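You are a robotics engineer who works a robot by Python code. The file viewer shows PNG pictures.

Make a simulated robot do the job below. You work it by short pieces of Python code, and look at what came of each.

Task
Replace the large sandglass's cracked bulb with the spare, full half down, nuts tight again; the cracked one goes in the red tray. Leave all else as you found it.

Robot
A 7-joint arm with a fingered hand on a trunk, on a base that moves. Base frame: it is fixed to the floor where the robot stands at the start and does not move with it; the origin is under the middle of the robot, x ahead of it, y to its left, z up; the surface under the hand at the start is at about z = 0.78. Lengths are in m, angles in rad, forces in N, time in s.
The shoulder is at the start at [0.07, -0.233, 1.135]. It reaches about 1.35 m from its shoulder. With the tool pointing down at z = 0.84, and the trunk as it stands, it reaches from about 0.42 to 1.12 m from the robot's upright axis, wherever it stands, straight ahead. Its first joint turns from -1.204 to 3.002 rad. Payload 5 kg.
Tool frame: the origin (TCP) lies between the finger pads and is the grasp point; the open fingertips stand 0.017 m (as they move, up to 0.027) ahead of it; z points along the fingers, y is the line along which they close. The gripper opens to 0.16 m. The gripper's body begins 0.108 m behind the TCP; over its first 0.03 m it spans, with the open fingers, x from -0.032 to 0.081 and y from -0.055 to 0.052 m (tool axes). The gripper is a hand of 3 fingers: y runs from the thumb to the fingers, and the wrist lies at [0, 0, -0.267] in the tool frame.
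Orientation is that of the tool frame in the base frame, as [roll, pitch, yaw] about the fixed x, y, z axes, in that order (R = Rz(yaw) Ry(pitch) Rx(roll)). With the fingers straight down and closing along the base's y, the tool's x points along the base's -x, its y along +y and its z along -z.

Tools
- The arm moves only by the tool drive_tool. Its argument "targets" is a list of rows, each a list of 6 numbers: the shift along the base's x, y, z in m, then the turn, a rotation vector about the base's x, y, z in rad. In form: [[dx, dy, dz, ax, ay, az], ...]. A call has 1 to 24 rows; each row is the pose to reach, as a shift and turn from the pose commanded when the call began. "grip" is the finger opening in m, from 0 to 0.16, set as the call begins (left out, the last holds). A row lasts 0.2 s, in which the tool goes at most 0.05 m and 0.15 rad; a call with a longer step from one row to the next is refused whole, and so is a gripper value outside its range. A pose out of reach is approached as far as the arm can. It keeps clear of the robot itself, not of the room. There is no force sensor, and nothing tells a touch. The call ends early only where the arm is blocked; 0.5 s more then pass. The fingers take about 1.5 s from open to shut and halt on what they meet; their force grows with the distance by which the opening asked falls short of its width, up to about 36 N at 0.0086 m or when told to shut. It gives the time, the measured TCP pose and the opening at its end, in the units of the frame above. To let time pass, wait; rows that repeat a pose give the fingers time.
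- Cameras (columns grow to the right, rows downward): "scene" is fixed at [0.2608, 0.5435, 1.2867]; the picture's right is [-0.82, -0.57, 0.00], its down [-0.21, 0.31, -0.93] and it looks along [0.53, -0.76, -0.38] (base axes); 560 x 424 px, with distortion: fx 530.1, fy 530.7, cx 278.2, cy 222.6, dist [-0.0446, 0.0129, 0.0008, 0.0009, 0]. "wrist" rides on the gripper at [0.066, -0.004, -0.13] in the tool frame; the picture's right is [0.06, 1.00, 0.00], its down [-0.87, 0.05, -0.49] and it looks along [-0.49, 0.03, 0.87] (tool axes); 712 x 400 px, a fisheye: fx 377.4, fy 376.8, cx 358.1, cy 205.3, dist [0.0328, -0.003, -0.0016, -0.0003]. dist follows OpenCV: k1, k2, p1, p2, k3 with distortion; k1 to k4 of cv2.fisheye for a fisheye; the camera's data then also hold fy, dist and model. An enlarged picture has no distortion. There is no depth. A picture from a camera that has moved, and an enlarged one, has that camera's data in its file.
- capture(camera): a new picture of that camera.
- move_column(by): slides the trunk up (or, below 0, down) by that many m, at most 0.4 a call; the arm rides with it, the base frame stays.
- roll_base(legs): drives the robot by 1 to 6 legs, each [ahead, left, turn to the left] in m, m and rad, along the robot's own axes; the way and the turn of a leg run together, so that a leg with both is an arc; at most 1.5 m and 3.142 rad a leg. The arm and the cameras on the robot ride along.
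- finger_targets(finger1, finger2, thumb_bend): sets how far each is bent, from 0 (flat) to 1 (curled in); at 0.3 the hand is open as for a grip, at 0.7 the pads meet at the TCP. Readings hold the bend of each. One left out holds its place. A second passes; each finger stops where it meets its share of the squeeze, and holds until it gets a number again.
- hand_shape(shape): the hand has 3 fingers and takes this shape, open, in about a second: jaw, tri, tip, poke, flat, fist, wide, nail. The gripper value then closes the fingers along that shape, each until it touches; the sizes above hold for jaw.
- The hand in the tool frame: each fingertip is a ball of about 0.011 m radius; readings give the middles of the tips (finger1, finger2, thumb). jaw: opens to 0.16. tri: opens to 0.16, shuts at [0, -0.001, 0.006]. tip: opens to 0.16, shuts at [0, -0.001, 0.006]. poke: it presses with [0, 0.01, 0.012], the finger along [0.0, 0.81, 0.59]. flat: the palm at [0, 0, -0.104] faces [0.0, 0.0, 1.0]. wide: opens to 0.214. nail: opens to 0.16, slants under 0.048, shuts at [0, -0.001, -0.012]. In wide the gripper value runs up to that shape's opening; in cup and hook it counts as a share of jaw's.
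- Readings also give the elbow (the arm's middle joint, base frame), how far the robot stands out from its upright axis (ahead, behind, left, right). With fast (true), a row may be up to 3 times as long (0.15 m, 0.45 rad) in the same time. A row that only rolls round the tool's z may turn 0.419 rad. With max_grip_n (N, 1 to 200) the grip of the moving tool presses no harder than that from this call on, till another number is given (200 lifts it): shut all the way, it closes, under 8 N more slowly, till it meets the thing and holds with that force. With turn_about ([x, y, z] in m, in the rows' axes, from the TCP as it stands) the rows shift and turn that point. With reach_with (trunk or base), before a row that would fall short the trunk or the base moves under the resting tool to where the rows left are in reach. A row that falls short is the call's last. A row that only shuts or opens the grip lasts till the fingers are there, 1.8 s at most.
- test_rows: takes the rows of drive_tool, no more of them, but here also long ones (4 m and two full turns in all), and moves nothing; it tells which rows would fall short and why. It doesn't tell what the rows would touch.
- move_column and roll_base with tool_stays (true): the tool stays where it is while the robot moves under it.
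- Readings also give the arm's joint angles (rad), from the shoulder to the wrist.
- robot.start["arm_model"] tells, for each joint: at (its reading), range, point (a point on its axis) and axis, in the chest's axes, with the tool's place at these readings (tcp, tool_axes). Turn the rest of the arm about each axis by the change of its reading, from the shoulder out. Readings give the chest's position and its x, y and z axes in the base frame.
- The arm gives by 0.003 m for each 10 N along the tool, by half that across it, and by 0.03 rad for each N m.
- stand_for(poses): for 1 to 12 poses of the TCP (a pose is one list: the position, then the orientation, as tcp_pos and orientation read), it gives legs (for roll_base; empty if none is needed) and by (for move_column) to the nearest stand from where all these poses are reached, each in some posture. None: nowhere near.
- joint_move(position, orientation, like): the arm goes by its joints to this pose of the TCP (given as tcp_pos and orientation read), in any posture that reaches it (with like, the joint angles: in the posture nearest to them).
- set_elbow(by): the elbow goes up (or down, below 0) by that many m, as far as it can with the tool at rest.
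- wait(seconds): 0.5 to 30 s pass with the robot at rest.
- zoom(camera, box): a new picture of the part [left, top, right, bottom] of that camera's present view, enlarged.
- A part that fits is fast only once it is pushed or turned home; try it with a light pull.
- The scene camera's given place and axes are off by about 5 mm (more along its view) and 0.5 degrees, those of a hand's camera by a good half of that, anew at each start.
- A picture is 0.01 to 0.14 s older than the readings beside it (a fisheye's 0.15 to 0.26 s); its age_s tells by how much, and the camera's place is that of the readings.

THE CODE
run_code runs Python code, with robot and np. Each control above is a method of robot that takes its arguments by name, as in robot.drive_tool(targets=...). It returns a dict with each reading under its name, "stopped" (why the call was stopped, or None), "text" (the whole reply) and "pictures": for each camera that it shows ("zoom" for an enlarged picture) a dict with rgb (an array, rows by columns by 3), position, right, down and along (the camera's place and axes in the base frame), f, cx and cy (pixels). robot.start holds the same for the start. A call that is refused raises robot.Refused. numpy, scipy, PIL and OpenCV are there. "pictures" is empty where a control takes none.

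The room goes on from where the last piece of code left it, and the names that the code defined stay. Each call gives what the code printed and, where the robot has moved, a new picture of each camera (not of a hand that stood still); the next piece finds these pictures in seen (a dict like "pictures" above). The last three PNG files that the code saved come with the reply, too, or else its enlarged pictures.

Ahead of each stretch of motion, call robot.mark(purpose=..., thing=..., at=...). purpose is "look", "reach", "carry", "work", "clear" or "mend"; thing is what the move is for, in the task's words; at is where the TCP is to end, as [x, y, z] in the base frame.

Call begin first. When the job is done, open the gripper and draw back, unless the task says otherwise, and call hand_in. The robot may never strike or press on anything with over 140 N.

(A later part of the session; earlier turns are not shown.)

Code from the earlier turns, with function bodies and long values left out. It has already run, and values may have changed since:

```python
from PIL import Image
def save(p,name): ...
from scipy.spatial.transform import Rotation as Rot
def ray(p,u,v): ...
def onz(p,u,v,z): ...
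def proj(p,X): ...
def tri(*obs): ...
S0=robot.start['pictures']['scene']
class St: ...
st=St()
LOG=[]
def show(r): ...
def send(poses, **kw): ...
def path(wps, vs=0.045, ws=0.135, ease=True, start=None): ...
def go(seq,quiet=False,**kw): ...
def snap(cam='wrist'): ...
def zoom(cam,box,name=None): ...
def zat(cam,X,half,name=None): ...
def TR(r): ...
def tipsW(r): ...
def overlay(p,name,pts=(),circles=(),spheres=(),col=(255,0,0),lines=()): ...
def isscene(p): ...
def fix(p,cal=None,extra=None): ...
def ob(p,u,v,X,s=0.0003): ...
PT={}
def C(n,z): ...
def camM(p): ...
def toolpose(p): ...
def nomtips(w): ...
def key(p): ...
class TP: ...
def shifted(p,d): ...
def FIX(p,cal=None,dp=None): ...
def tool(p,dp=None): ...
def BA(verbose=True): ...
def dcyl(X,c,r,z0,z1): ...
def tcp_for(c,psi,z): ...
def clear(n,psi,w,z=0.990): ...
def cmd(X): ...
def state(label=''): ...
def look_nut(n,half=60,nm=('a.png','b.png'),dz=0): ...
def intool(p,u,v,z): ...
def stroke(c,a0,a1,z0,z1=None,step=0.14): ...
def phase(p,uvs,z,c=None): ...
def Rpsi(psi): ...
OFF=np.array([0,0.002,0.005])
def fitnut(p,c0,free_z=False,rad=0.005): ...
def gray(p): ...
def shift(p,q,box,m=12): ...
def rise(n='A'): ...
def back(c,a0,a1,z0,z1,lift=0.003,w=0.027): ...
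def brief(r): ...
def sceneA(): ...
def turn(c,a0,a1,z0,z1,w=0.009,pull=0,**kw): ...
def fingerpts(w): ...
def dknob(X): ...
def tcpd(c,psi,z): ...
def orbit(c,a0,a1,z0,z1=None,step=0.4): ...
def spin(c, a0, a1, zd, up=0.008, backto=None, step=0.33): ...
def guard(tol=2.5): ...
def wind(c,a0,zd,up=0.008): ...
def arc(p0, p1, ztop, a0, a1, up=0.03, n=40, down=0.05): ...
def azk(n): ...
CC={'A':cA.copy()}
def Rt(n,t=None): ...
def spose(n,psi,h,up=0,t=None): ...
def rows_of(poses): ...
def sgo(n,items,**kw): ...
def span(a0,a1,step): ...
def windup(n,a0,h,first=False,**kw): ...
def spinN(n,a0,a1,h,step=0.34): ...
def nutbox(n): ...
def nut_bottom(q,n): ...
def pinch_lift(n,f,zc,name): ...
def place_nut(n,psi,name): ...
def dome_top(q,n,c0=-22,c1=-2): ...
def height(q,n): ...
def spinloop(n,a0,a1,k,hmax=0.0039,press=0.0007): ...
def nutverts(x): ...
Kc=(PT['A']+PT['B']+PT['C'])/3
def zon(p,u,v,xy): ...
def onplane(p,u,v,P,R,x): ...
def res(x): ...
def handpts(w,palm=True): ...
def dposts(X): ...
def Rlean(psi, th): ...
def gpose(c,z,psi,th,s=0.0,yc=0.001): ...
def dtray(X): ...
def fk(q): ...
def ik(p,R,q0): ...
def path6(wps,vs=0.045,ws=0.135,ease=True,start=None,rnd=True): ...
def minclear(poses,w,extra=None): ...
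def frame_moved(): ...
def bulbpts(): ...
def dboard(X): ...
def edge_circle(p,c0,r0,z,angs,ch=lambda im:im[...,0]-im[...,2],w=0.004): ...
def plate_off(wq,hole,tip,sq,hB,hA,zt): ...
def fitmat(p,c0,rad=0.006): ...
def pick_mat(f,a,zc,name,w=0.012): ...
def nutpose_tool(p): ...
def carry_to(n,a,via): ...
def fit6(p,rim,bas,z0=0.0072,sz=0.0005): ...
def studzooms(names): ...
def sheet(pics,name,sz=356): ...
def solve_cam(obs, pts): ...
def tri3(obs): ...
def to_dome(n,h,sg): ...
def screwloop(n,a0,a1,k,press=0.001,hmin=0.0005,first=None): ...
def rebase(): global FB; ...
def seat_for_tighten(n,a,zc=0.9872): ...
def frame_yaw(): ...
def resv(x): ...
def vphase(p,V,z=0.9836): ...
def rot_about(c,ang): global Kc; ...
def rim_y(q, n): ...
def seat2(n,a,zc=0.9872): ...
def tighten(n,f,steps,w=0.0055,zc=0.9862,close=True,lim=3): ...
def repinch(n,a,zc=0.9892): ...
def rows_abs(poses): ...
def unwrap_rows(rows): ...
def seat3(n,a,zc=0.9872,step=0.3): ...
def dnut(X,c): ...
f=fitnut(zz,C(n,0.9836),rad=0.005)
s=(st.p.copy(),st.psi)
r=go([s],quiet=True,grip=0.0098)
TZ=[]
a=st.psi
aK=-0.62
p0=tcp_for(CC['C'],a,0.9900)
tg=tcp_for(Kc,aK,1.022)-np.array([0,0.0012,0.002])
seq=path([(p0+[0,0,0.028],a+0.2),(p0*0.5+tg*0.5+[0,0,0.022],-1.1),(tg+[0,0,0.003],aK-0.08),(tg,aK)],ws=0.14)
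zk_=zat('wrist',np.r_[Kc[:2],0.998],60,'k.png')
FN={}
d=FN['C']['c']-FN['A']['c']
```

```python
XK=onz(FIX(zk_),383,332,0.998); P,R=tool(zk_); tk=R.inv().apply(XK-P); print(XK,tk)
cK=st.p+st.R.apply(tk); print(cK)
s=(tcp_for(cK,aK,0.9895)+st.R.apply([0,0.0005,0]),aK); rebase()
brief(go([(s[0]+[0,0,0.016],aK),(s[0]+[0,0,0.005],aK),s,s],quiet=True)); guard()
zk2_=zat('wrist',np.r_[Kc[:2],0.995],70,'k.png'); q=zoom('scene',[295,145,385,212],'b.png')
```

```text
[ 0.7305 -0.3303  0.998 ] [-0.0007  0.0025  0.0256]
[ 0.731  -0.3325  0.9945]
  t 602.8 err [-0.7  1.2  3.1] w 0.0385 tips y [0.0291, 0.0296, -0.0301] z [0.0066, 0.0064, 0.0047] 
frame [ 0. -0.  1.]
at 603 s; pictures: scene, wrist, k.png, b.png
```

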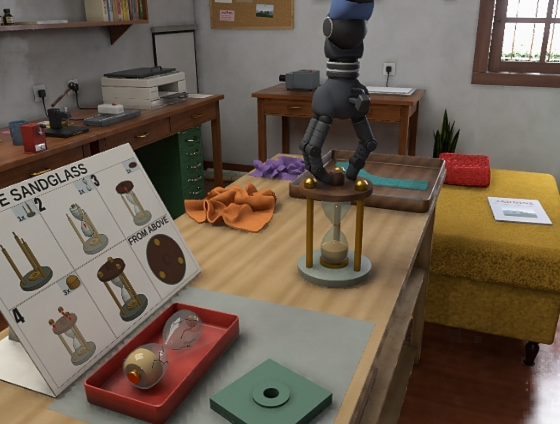

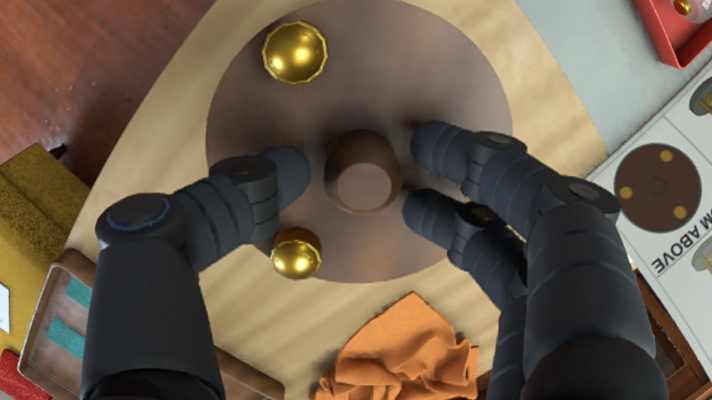

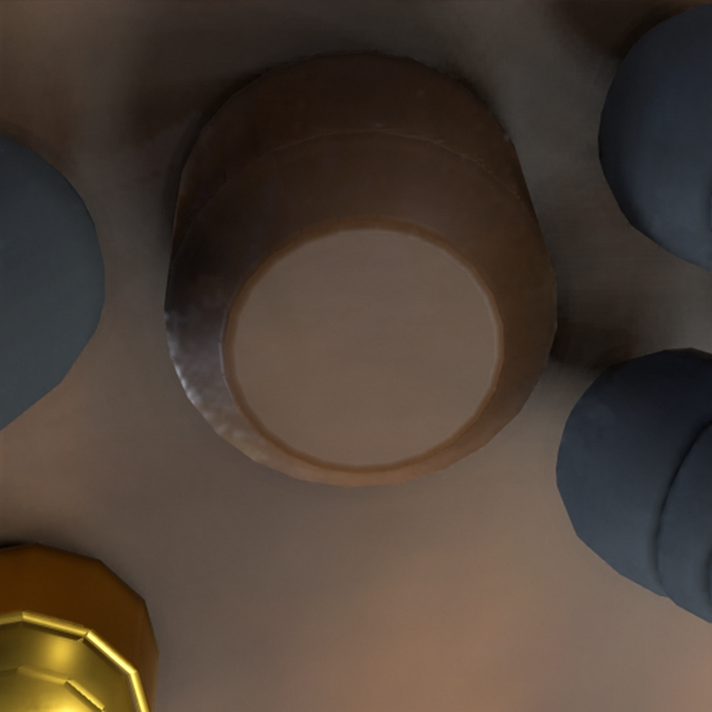

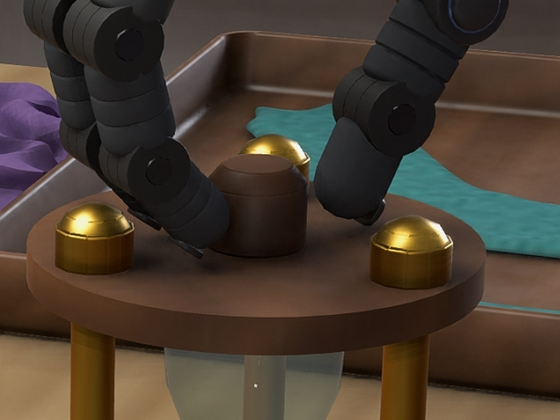

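```python
s=(st.p+[0,0,-0.001],aK); brief(go([s,s],quiet=True,grip=0.0165)); guard()
FRK=st.p.copy()
robot.mark(purpose='carry',thing='large sandglass',at=[0.711,-0.379,0.991])
brief(go([(FRK+[0,0,0.003],aK),(FRK+[0,0,0.007],aK),(FRK+[0,0,0.007],aK)],quiet=True)); print(frame_moved(),frame_yaw())
q=zoom('scene',[270,140,410,300],'b.png'); zk3_=zat('wrist',np.r_[Kc[:2],1.0],70,'k.png')
```

```text
t 603.7 err [0.6 2.1 3.9] w 0.0262 tips y [0.0207, 0.0219, -0.0236] z [0.0052, 0.0057, 0.0035] 
frame [ 0. -0.  1.] 
  t 604.5 err [ 1.   0.6 -2.6] w 0.0261 tips y [0.0198, 0.0208, -0.0213] z [0.005, 0.0047, 0.0016] 
[-1.36 -0.79  0.99] (array([-0.76, -0.11,  0.99]), array([-0.68, -2.75,  0.99]))
at 605 s; pictures: scene, wrist, b.png, k.png
```

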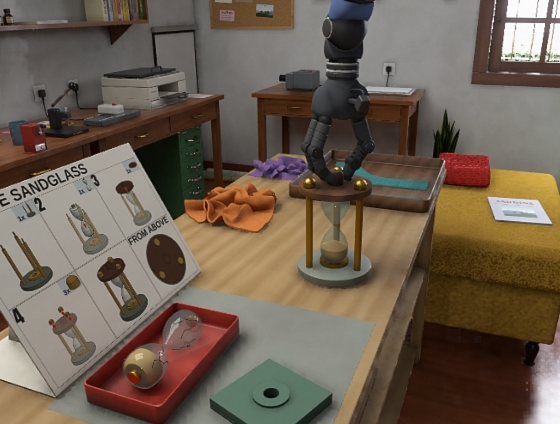

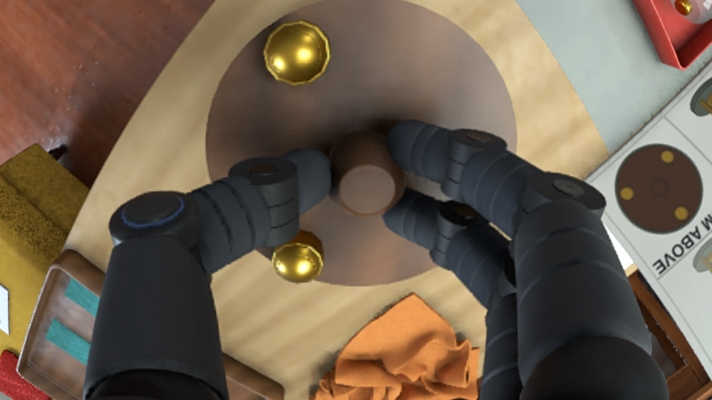

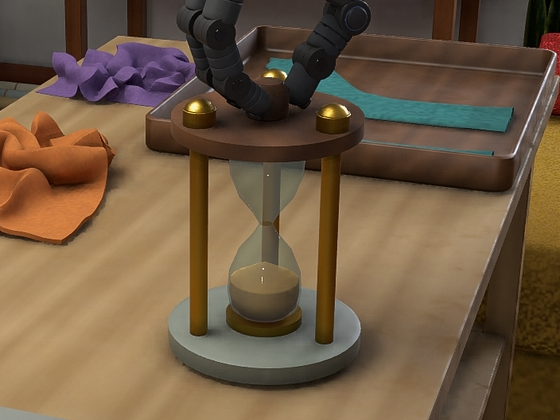

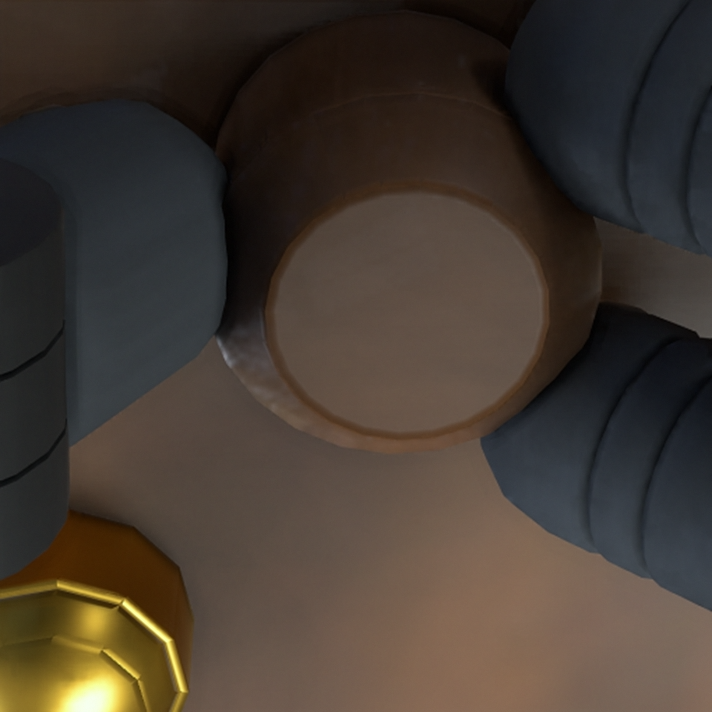

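```python
s=(FRK+[0,0,0.0105],aK); brief(go([s,s],quiet=True)); print(frame_moved(),frame_yaw())
q=zoom('scene',[285,225,385,300],'b.png'); zk4_=zat('wrist',np.r_[Kc[:2],1.0],70,'k.png')
print(PT['K'],PT['fA'],PT['fB'])
```

```text
t 605.1 err [-1.4  1.7 -4. ] w 0.0256 tips y [0.0207, 0.022, -0.0213] z [0.0043, 0.0057, 0.0016] 
[-0.87 -5.93  0.96] (array([-0.03, -5.27,  0.99]), array([ 0.15, -7.62,  0.99]))
[ 0.7113 -0.3787  0.998 ] [ 0.6724 -0.3381  0.8026] [ 0.7668 -0.3712  0.8001]
at 605 s; pictures: scene, wrist, b.png, k.png
```

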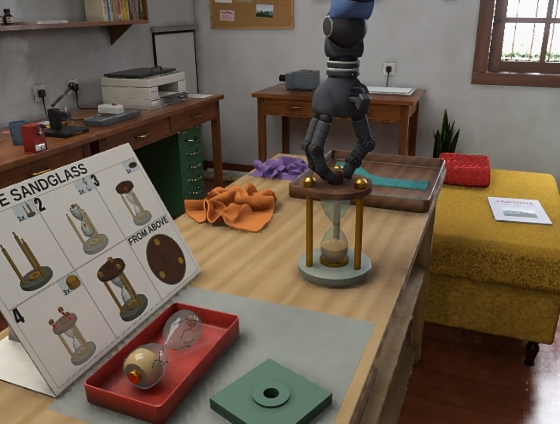

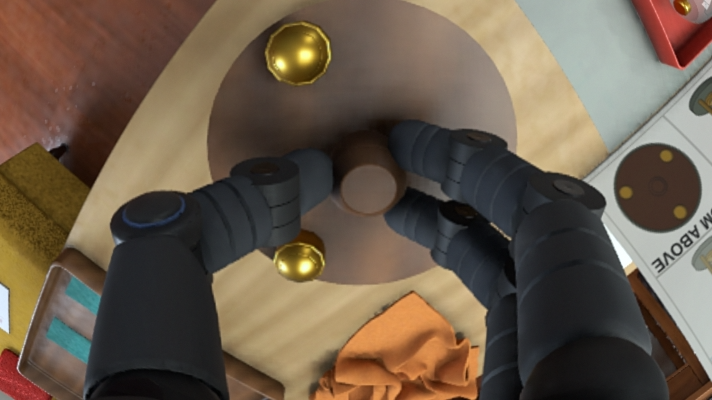

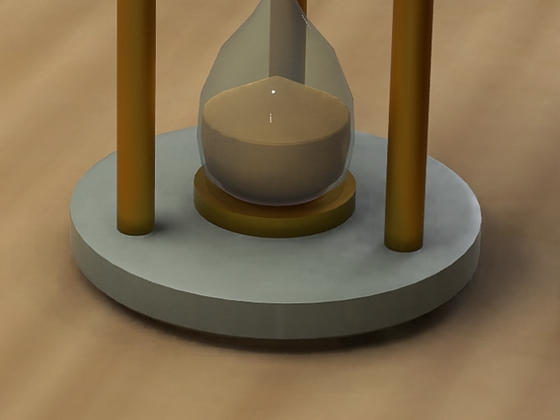

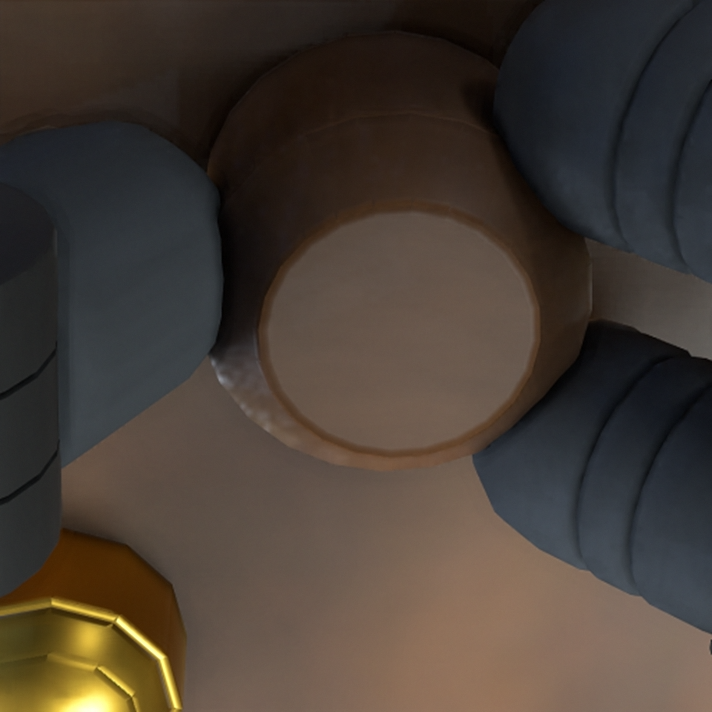

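```python
dxy=np.array([0.7113-0.7303,-0.3787+0.3310]); da=np.radians(-48+5.5)
c0=(FRK+Rpsi(aK).apply(OFF))[:2]; N=10
seq=[]
for i in range(1,N+1):
    u=i/N; g=u*u*(3-2*u); z=FRK[2]+0.0105+0.002*np.sin(np.pi*u)
    seq.append((tcp_for(c0+dxy*g,aK+da*g,z),aK+da*g))
e=seq[-1]
seq+=[(np.r_[e[0][:2],FRK[2]+h],e[1]) for h in (0.008,0.005,0.002,0.001)]
brief(go(seq,quiet=True))
q=zoom('scene',[290,130,430,290],'b.png')
Image.fromarray(np.hstack([S0['rgb'][130:300,280:430],snap('scene')['rgb'][130:300,280:430]])).resize((1200,680),Image.BICUBIC).save('c.png')
```

```text
t 608.3 err [-1.4  1.   3.6] w 0.0251 tips y [0.0198, 0.022, -0.0213] z [0.0055, 0.0057, 0.0016]
at 608 s; pictures: scene, wrist, b.png, c.png
```

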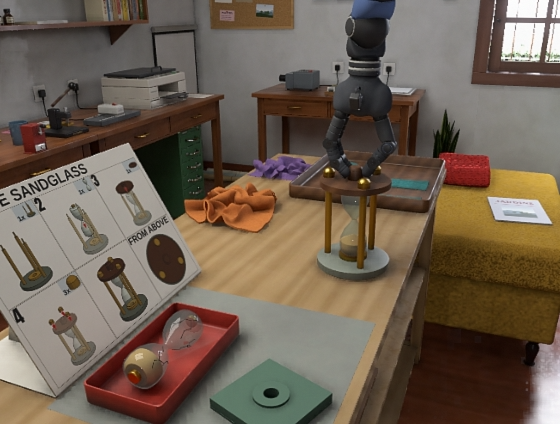

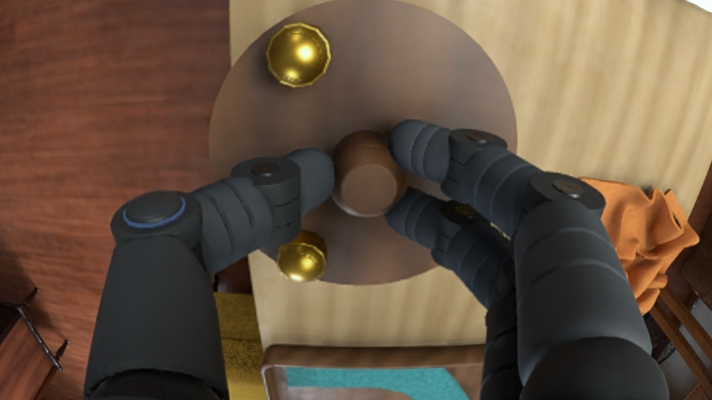

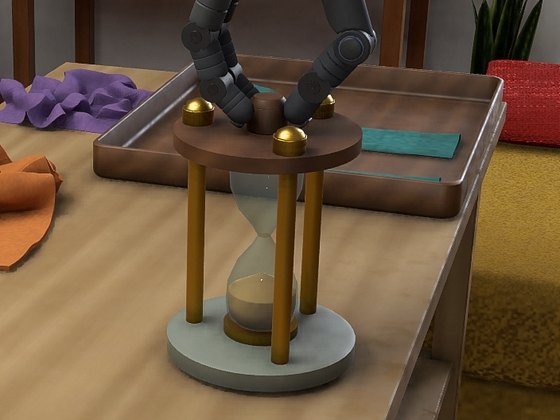

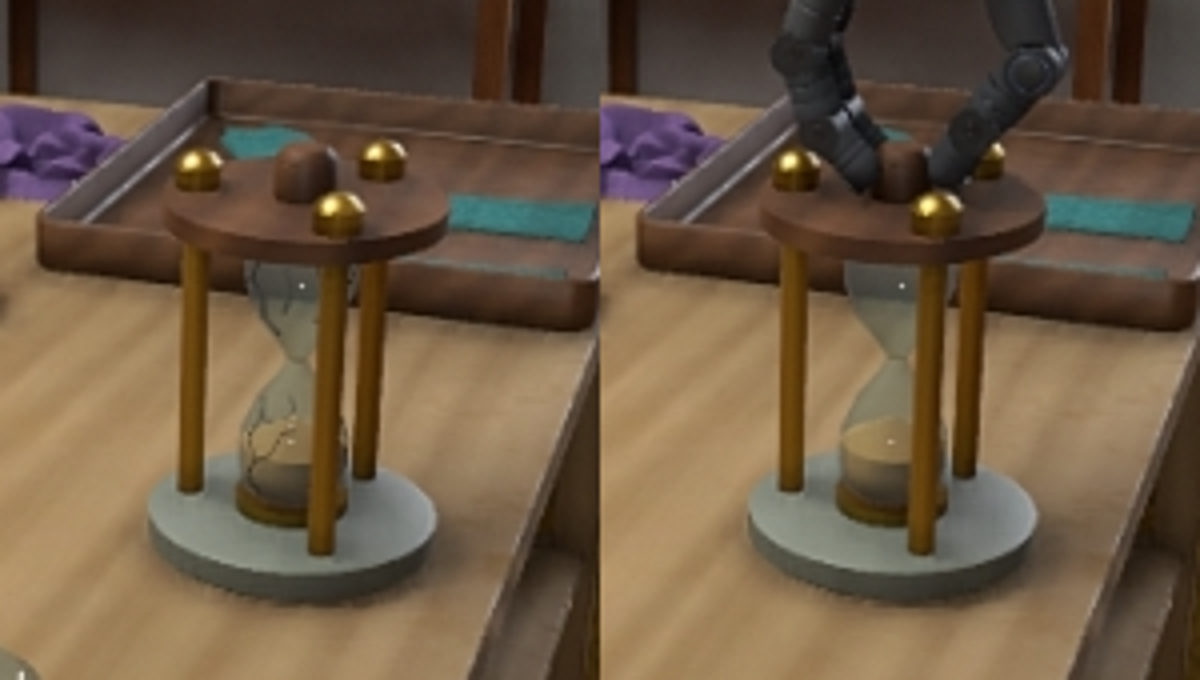

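```python
a=st.psi; p0=st.p.copy()
robot.mark(purpose='clear',thing='large sandglass',at=[float(p0[0]-0.03),float(p0[1]+0.02),1.13])
brief(go([(p0,a),(p0+[0,0,0.001],a)],quiet=True,grip=0.039))
seq=[(p0+[0,0,0.012],a),(p0+[0,0,0.04],a),(p0+[-0.008,0.005,0.08],a),(p0+[-0.022,0.015,0.12],a),(p0+[-0.03,0.02,0.14],a),(p0+[-0.03,0.02,0.14],a)]
brief(go(seq,quiet=True))
S1=snap('scene')
Image.fromarray(np.hstack([S0['rgb'],S1['rgb']])).save('c.png')
q=zoom('scene',[300,150,410,285],'b.png'); q=zoom('scene',[70,290,260,424],'a.png')
```

```text
t 609.8 err [0.4 1.9 1.6] w 0.0378 tips y [0.0301, 0.0307, -0.0311] z [0.0061, 0.0063, 0.0047] 
  t 611.5 err [2.6 0.9 0.5] w 0.0377 tips y [0.0301, 0.0307, -0.0311] z [0.0061, 0.0063, 0.0047]
at 611 s; pictures: scene, wrist, c.png, b.png, a.png
```

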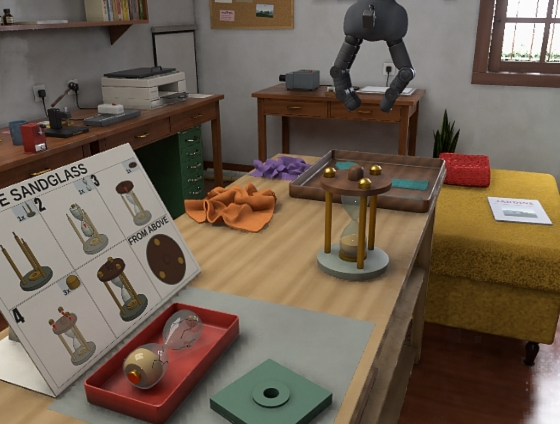

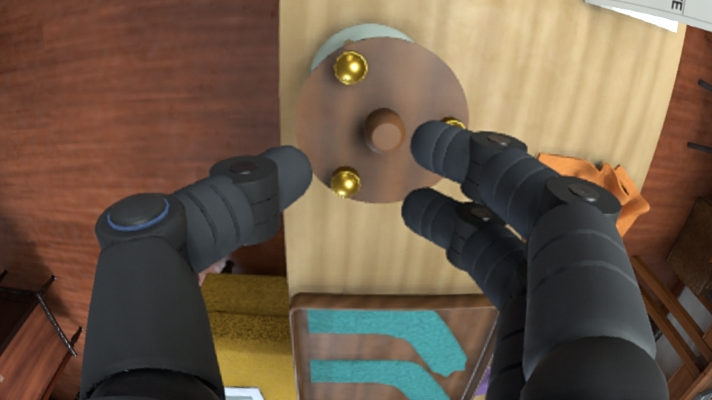

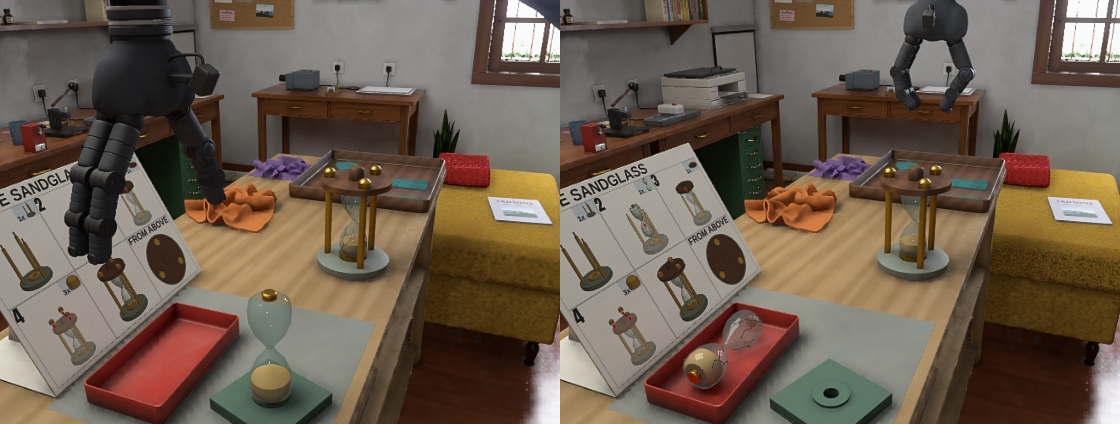

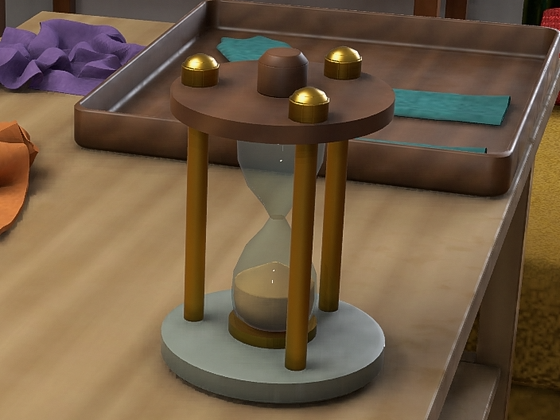

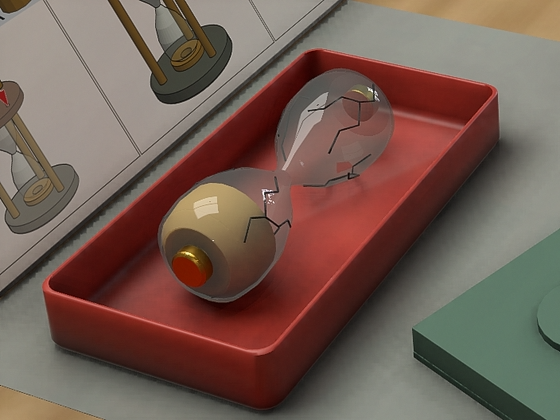

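```python
cmdpsi={406.9:-0.92,407.9:-1.12,408.7:-1.32,409.7:-1.52,410.8:-1.72,412.0:-1.33,413.6:-1.46,414.6:-1.59,415.4:-1.72,
484.4:1.05,485.2:0.85,486.0:0.65,486.8:0.45,487.8:0.23,488.5:0.03,491.9:1.0,493.3:0.75,494.4:0.5,495.3:0.27,496.4:0.05,498.1:0.8,499.8:0.8,500.9:0.67,501.9:0.54,502.8:0.41,503.4:0.29,504.4:0.17,505.1:0.05,
573.1:0.88,575.1:0.68,576.0:0.48,577.1:0.28,578.0:0.12,578.8:-0.04,579.7:-0.19,580.5:-0.32,581.3:-0.45,585.3:-1.1,587.9:-1.25,588.6:-1.38,589.4:-1.51,590.6:-1.25,593.3:-1.39,594.4:-1.52,595.1:-1.52,596.2:-1.65,597.1:-1.77,598.2:-1.89}
for r in LOG:
    if r['time_s'] in cmdpsi:
        e=(Rot.from_euler('xyz',r['orientation'])*Rpsi(cmdpsi[r['time_s']]).inv()).as_rotvec(); print(r['time_s'],cmdpsi[r['time_s']],round(e[2]*1000,1),r['tcp_pos'][2])
q=zoom('scene',[312,155,402,205],'a.png')
for k_ in ['zs','zc','zf','zf2','zf3','z3','z4','z5','zsf']:
    p=globals().get(k_)
    if isinstance(p,dict) and 'rgb' in p: print(k_,p['rgb'].shape,round(p['f']),isscene(p),np.round(p['along'],2))
```

```text
406.9 -0.92 1.4 0.9902
407.9 -1.12 8.4 0.9901
408.7 -1.32 6.4 0.9903
409.7 -1.52 9.4 0.9914
410.8 -1.72 4.4 0.9918
412.0 -1.33 3.4 0.9898
413.6 -1.46 16.4 0.9909
414.6 -1.59 16.4 0.9912
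415.4 -1.72 15.4 0.9905
484.4 1.05 7.6 0.9898
485.2 0.85 5.6 0.9905
486.0 0.65 1.6 0.9905
486.8 0.45 -0.4 0.9898
487.8 0.23 2.6 0.9893
488.5 0.03 0.6 0.9906
491.9 1.0 5.6 0.9943
493.3 0.75 2.6 0.9934
494.4 0.5 5.6 0.9936
495.3 0.27 11.6 0.9931
496.4 0.05 5.6 0.9929
498.1 0.8 2.6 0.9916
499.8 0.8 1.6 0.9908
500.9 0.67 3.6 0.9923
501.9 0.54 5.6 0.992
502.8 0.41 7.6 0.9923
503.4 0.29 8.6 0.9924
504.4 0.17 10.6 0.9923
505.1 0.05 8.6 0.993
573.1 0.88 4.6 0.9907
575.1 0.68 3.6 0.9914
576.0 0.48 0.6 0.9921
577.1 0.28 7.6 0.9911
578.0 0.12 6.6 0.9912
578.8 -0.04 7.4 0.9913
579.7 -0.19 6.4 0.9913
580.5 -0.32 7.4 0.9912
581.3 -0.45 8.4 0.9907
585.3 -1.1 0.4 0.9917
587.9 -1.25 12.4 0.9939
588.6 -1.38 14.4 0.9949
589.4 -1.51 7.4 0.9945
590.6 -1.25 3.4 0.9913
593.3 -1.39 6.4 0.9917
594.4 -1.52 0.4 0.9887
595.1 -1.52 0.4 0.9889
596.2 -1.65 6.4 0.9879
597.1 -1.77 13.4 0.9883
598.2 -1.89 16.4 0.9907
zs (420, 560, 3) 1587 True [ 0.53 -0.76 -0.38]
zf (420, 560, 3) 1260 True [ 0.53 -0.76 -0.38]
zf2 (420, 560, 3) 2763 True [ 0.53 -0.76 -0.38]
zf3 (420, 560, 3) 2772 True [ 0.53 -0.76 -0.38]
z3 (420, 560, 3) 3480 True [ 0.53 -0.76 -0.38]
z4 (420, 560, 3) 3290 True [ 0.53 -0.76 -0.38]
z5 (420, 560, 3) 3186 True [ 0.53 -0.76 -0.38]
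zsf (420, 560, 3) 2456 True [ 0.53 -0.76 -0.38]
at 611 s; pictures: a.png
```

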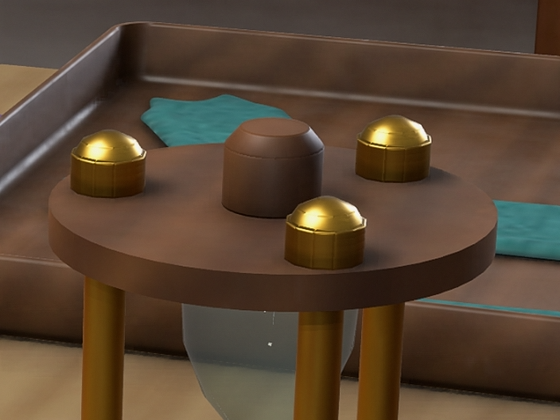

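```python
FN={}
for n,c in (('A',(0.673,-0.338)),('C',(0.694,-0.432))):
    z_=zat('wrist',np.r_[c,0.9836],30); FN[n]=fitnut(z_,np.r_[c,0.9836],rad=0.008); print(n,FN[n]['c'],FN[n]['ph'],FN[n]['score'])
PT['A'][:2]=[0.6735,-0.3375]; PT['B'][:2]=[0.7665,-0.3665]; PT['C'][:2]=[0.6945,-0.432]; Kc[:2]=[0.7113,-0.3787]
for n in 'ABC': CC[n][:2]=PT[n][:2]+[0.0005,-0.0015]
n='A'; a=-0.12
print(clear('A',a,0.027),clear('B',-0.16,0.027))
robot.mark(purpose='reach',thing='third nut',at=[float(x) for x in tcp_for(PT[n],a,0.989)])
tg=tcp_for(CC[n],a,1.011)
seq=path([(tg+[0,0,0.035],a-0.15),(tg,a)],ws=0.14); seq.append(seq[-1]); rebase()
brief(go(seq,quiet=True,grip=0.027))
zz=zat('wrist',C(n,0.9836),70,'a.png'); f=fitnut(zz,C(n,0.9836),rad=0.007); print(f)
```

```text
A [ 0.6742 -0.3394  0.9836] 8.4 0.59
C [ 0.6953 -0.4339  0.9836] 11.9 0.42
0.01357172600892322 0.025432843527211462
  t 614.0 err [-0.   1.4  2.5] w 0.0261 tips y [0.0247, 0.024, -0.0249] z [0.0072, 0.0068, 0.005] 
{'c': array([ 0.6737, -0.3388,  0.9836]), 'ph': 8.0, 'score': 0.59, 't': array([ 0.0015, -0.    ,  0.0285])}
at 614 s; pictures: scene, wrist, a.png
```

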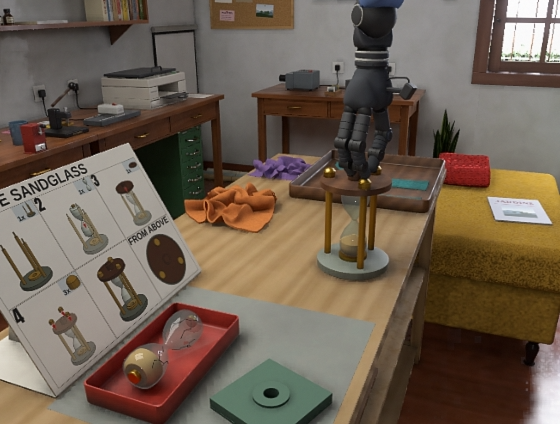

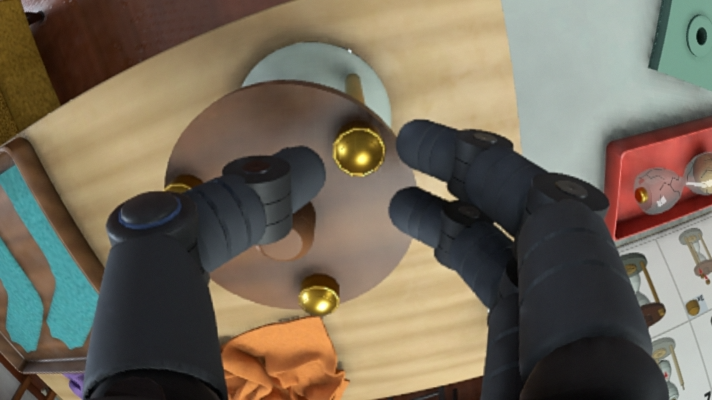

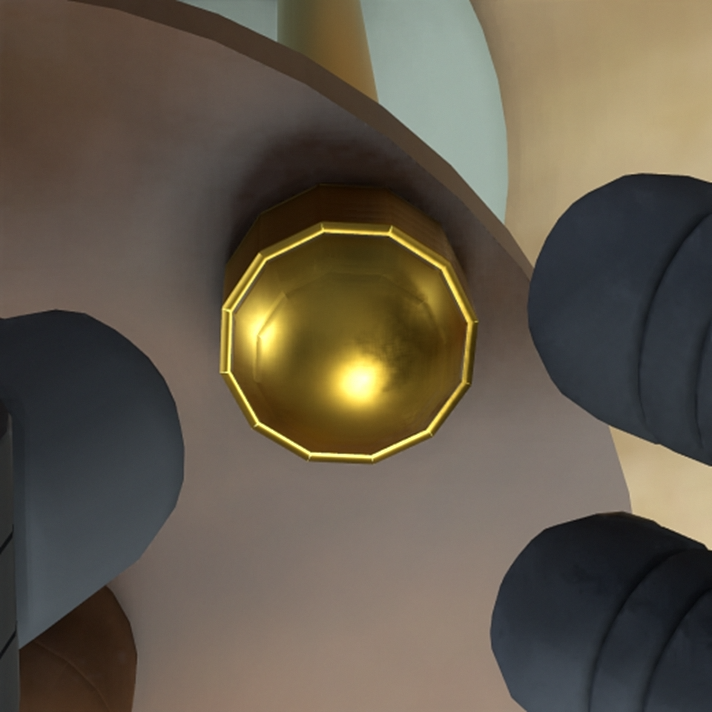

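```python
cn=st.p+st.R.apply(f['t']); CC[n][:2]=cn[:2]; print(cn)
seq=[(tcp_for(CC[n],a,z),a) for z in (0.998,0.990,0.9868,0.9868)]
brief(go(seq,quiet=True))
zz=zat('wrist',C(n,0.9836),70); f=fitnut(zz,C(n,0.9836),rad=0.005); print(f)
cn=st.p+st.R.apply(f['t']); CC[n][:2]=0.7*cn[:2]+0.3*CC[n][:2]
robot.mark(purpose='work',thing='third nut',at=[float(x) for x in tcp_for(PT[n],a,0.989)])
s=(tcp_for(CC[n],a,0.9860),a); brief(go([s,s],quiet=True,grip=0.013))
zz=zat('wrist',C(n,0.9836),70,'a.png'); g=fitnut(zz,f['c'],rad=0.003); print(g); guard()
q=zoom('scene',nutbox('A'),'b.png')
```

```text
[ 0.6724 -0.3402  0.9826]
  t 615.1 err [1.1 1.5 3.4] w 0.0264 tips y [0.0247, 0.024, -0.0249] z [0.0072, 0.0068, 0.005] 
{'c': array([ 0.6727, -0.3382,  0.9836]), 'ph': 8.1, 'score': 0.54, 't': array([-0.0009,  0.0031,  0.006 ])}
  t 615.9 err [-0.7  0.6  3.3] w 0.017 tips y [0.0132, 0.0177, -0.0183] z [0.005, 0.0057, 0.0034] 
{'c': array([ 0.6731, -0.3386,  0.9836]), 'ph': 9.0, 'score': 0.38, 't': array([-0.0002,  0.0027,  0.0046])}
frame [0. 0. 1.]
at 616 s; pictures: scene, wrist, a.png, b.png
```

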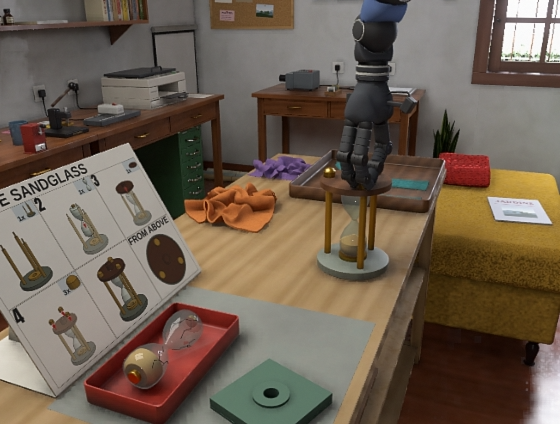

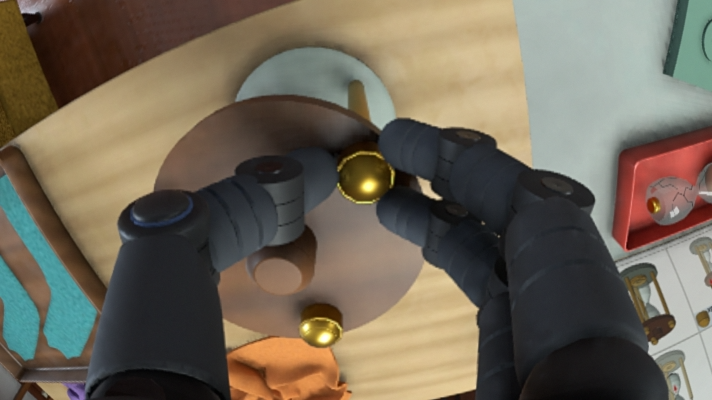

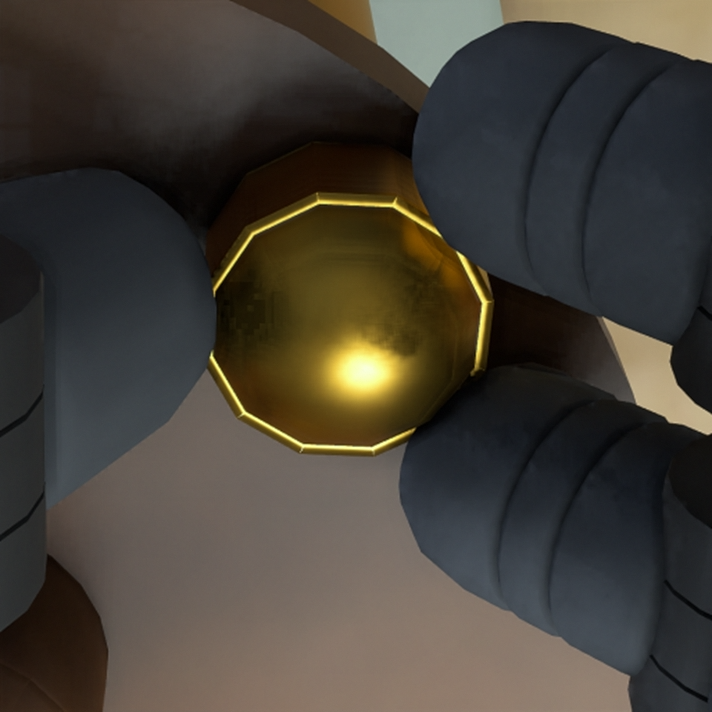

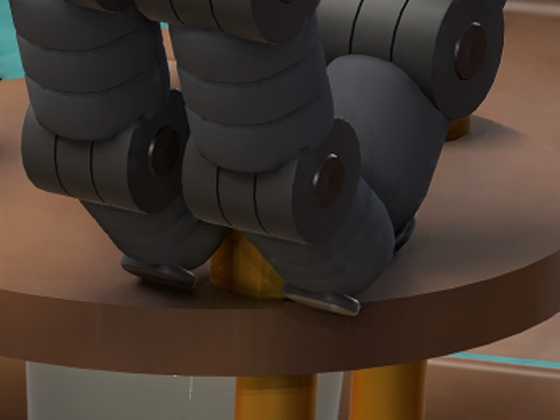

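```python
s=(tcp_for(CC[n],a,0.9853),a); brief(go([s],quiet=True,grip=0.0095))
TZ=[]
def yawerr(): return round(1000*(Rot.from_euler('xyz',st.last['orientation'])*st.R.inv()).as_rotvec()[2],1)
for d in (0.13,0.12,0.12):
    done=tighten(n,f,[d],close=False,zc=0.9852); print('   twist',yawerr())
    if done: break
Image.fromarray(np.hstack([z['rgb'][100:560,130:560] for z in TZ])).save('b.png')
```

```text
t 616.6 err [-0.7  0.6  4. ] w 0.0166 tips y [0.0117, 0.0166, -0.0168] z [0.0049, 0.0058, 0.0031] 
  t 617.6 err [-0.8  0.9  4.2] w 0.0163 tips y [0.0117, 0.0166, -0.0184] z [0.0049, 0.0058, 0.0028] 
psi -14.3 nut 6.1 0.27 [-0.0007  0.0027  0.0048] posts (array([-0.  ,  0.01,  1.  ]), array([-0.  ,  0.02,  1.  ]))
   twist 4.4
  t 618.5 err [-0.7 -0.1  4.2] w 0.0157 tips y [0.0108, 0.0172, -0.0184] z [0.0043, 0.0054, 0.0028] 
psi -21.2 nut 1.0 0.27 [-0.0009  0.0029  0.0053] posts (array([-0.  ,  0.01,  1.  ]), array([-0.01,  0.02,  1.  ]))
   twist 7.4
  t 619.3 err [-0.9  0.2  4.3] w 0.0157 tips y [0.0108, 0.0172, -0.0184] z [0.0043, 0.0054, 0.0028] 
psi -28.1 nut 27.0 0.26 [-0.001   0.0026  0.0046] posts (array([-0.01,  0.01,  1.  ]), array([-0.01,  0.03,  1.  ]))
   twist 14.4
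at 619 s; pictures: scene, wrist, a.png, b.png
```

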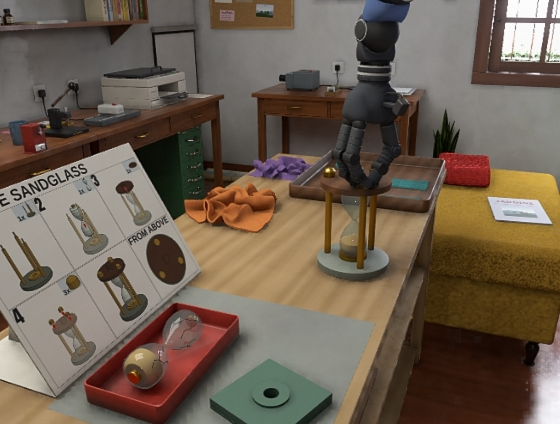

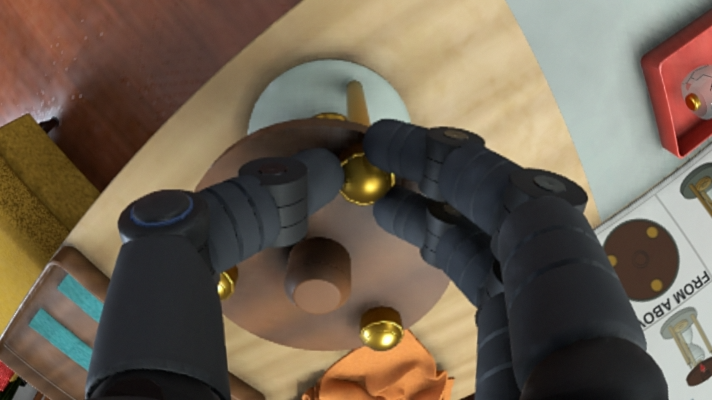

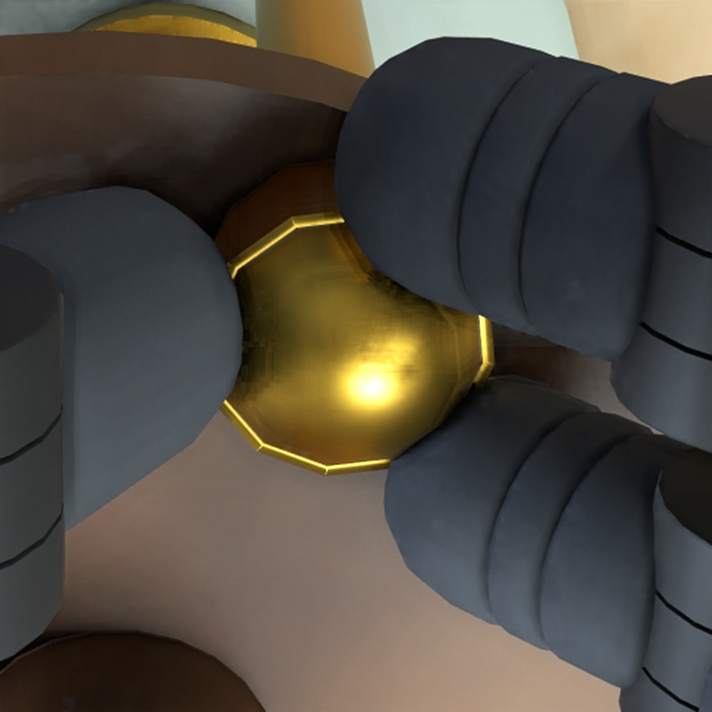

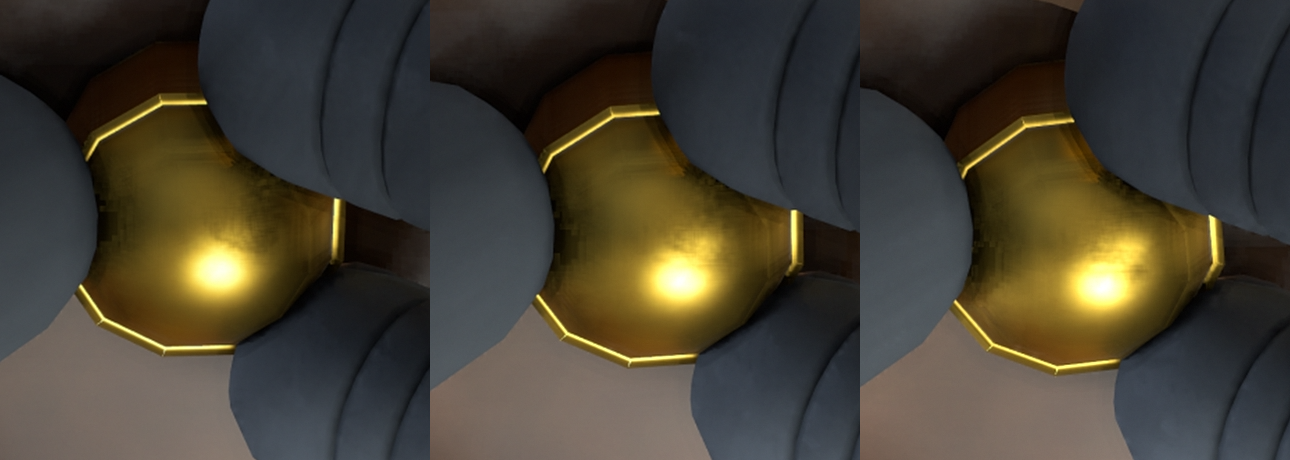

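```python
TZ=[]; ph0=27.0
for d in (0.11,0.11):
    done=tighten(n,f,[d],close=False,zc=0.9850,lim=1.5); tw=yawerr(); print('   twist',tw)
    g=fitnut(TZ[-1],f['c'],rad=0.003); adv=(ph0-g['ph']+15)%30-15; ph0=g['ph']
    if done or adv<1.5: break
Image.fromarray(np.hstack([z['rgb'][100:560,130:560] for z in TZ])).save('b.png')
```

```text
t 620.1 err [-1.4  2.1  4.1] w 0.0156 tips y [0.0088, 0.0176, -0.0174] z [0.0035, 0.0054, 0.0029] 
psi -34.4 nut 26.6 0.24 [-0.0025  0.0024  0.0057] posts (array([-0.01,  0.02,  1.  ]), array([-0.02,  0.02,  1.  ]))
   twist 10.4
at 620 s; pictures: scene, wrist, a.png, b.png
```

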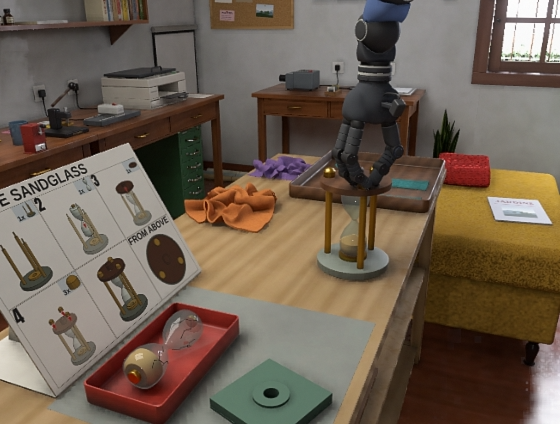

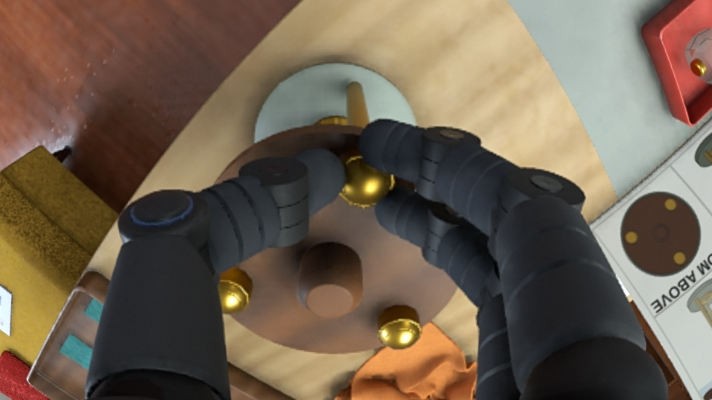

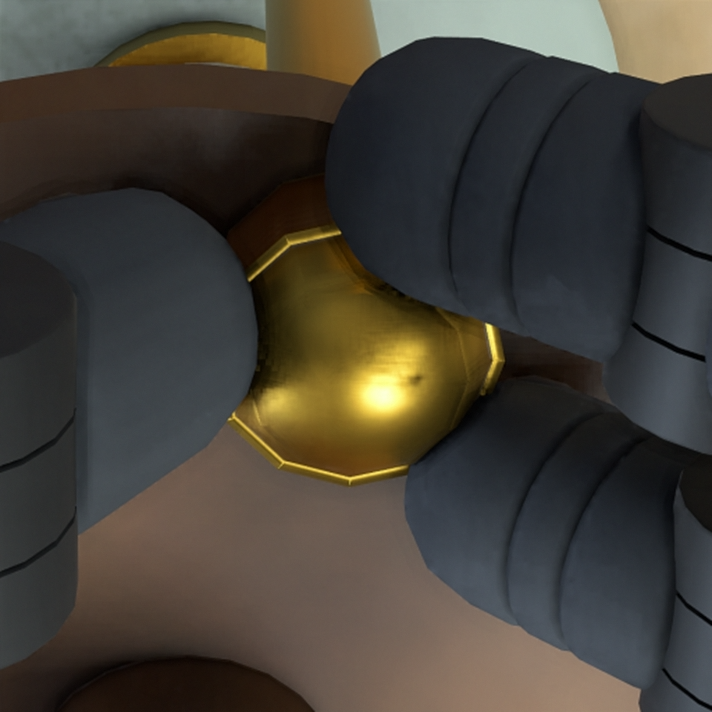

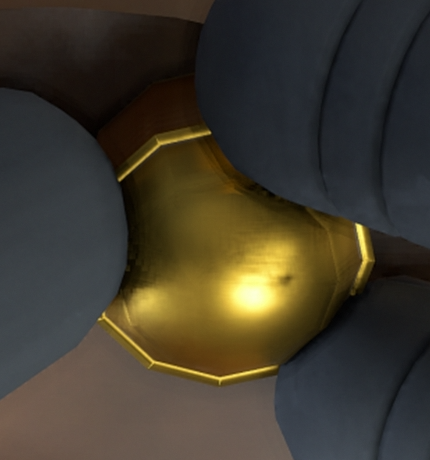

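```python
a0=st.psi
robot.mark(purpose='clear',thing='third nut',at=[0.673,-0.339,1.02])
p0=tcp_for(CC['A'],a0,0.9895)
go([(p0,a0),(p0+[0,0,0.006],a0)],quiet=True,grip=0.027)
n='B'; a=-0.1
robot.mark(purpose='reach',thing='second nut',at=[float(x) for x in tcp_for(PT[n],a,0.989)])
tg=tcp_for(CC[n],a,1.011)
seq=[(p0+[0,0,0.028],a0+0.03),(np.r_[(p0*0.75+tg*0.25)[:2],1.028],a0+0.16),(np.r_[(p0*0.4+tg*0.6)[:2],1.028],a0+0.29),(np.r_[(p0*0.08+tg*0.92)[:2],1.022],a0+0.42),(tg,a),(tg,a)]
brief(go(seq,quiet=True)); guard(); rebase()
zz=zat('wrist',C(n,0.9836),70,'a.png'); f=fitnut(zz,C(n,0.9836),rad=0.007); print(f)
z_=zat('wrist',C('A',0.9836),40); print(fitnut(z_,C('A',0.9836),rad=0.006))
```

```text
t 622.4 err [-1.5  1.1  3.1] w 0.0274 tips y [0.0237, 0.024, -0.0243] z [0.0066, 0.0074, 0.0027] 
frame [-0.02  0.01  1.  ] 
{'c': array([ 0.7666, -0.3688,  0.9836]), 'ph': 9.8, 'score': 0.47, 't': array([-0.0002, -0.0005,  0.0297])}
{'c': array([ 0.6756, -0.3379,  0.9836]), 'ph': 20.8, 'score': 0.01, 't': array([0.0933, 0.0218, 0.0311])}
at 622 s; pictures: scene, wrist, a.png
```

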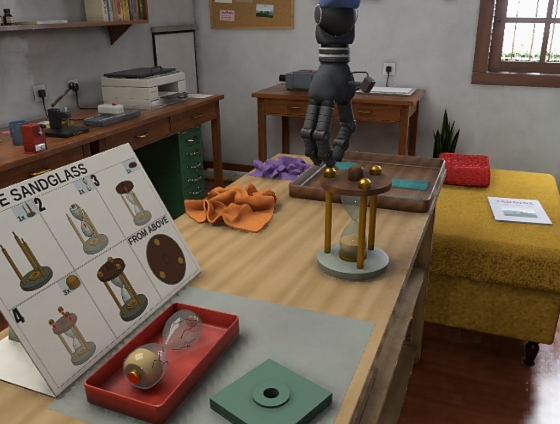

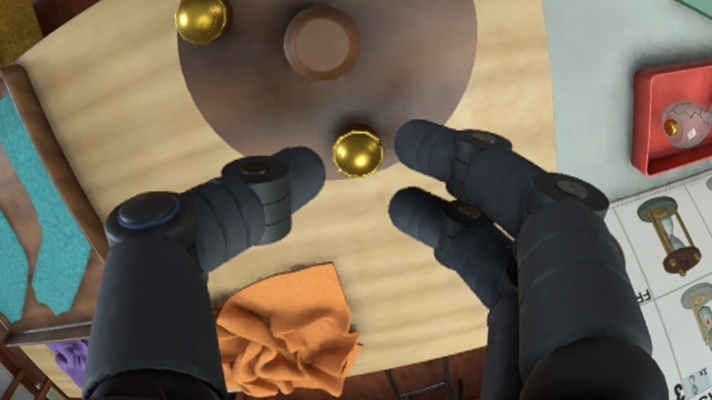

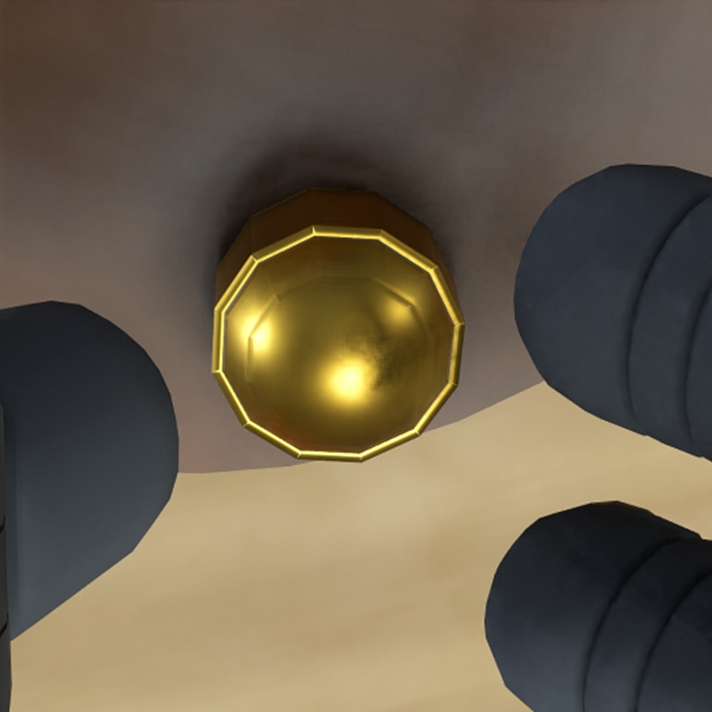

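```python
cn=st.p+st.R.apply(f['t']); CC[n][:2]=cn[:2]+[0,0.0006]; print(cn)
seq=[(tcp_for(CC[n],a,z),a) for z in (0.998,0.990,0.9866,0.9866)]
brief(go(seq,quiet=True))
zz=zat('wrist',C(n,0.9836),70); f=fitnut(zz,C(n,0.9836),rad=0.005); print(f)
cn=st.p+st.R.apply(f['t']); CC[n][:2]=0.7*cn[:2]+0.3*CC[n][:2]
robot.mark(purpose='work',thing='second nut',at=[float(x) for x in tcp_for(PT[n],a,0.989)])
s=(tcp_for(CC[n],a,0.9858),a); brief(go([s,s],quiet=True,grip=0.013))
zz=zat('wrist',C(n,0.9836),70,'a.png'); g=fitnut(zz,f['c'],rad=0.003); print(g); guard()
```

```text
[ 0.767  -0.3697  0.9813]
  t 623.6 err [0.  2.4 2.7] w 0.0261 tips y [0.0237, 0.024, -0.0249] z [0.0066, 0.0074, 0.0051] 
{'c': array([ 0.7658, -0.3691,  0.9836]), 'ph': 8.3, 'score': 0.52, 't': array([0.0002, 0.0012, 0.0065])}
  t 624.9 err [-0.5  2.   3.9] w 0.0157 tips y [0.0146, 0.0149, -0.0189] z [0.0051, 0.0066, 0.0039] 
{'c': array([ 0.7672, -0.367 ,  0.9836]), 'ph': 7.8, 'score': 0.27, 't': array([0.0005, 0.0021, 0.0055])}
frame [-0.01  0.01  1.  ]
at 625 s; pictures: scene, wrist, a.png
```

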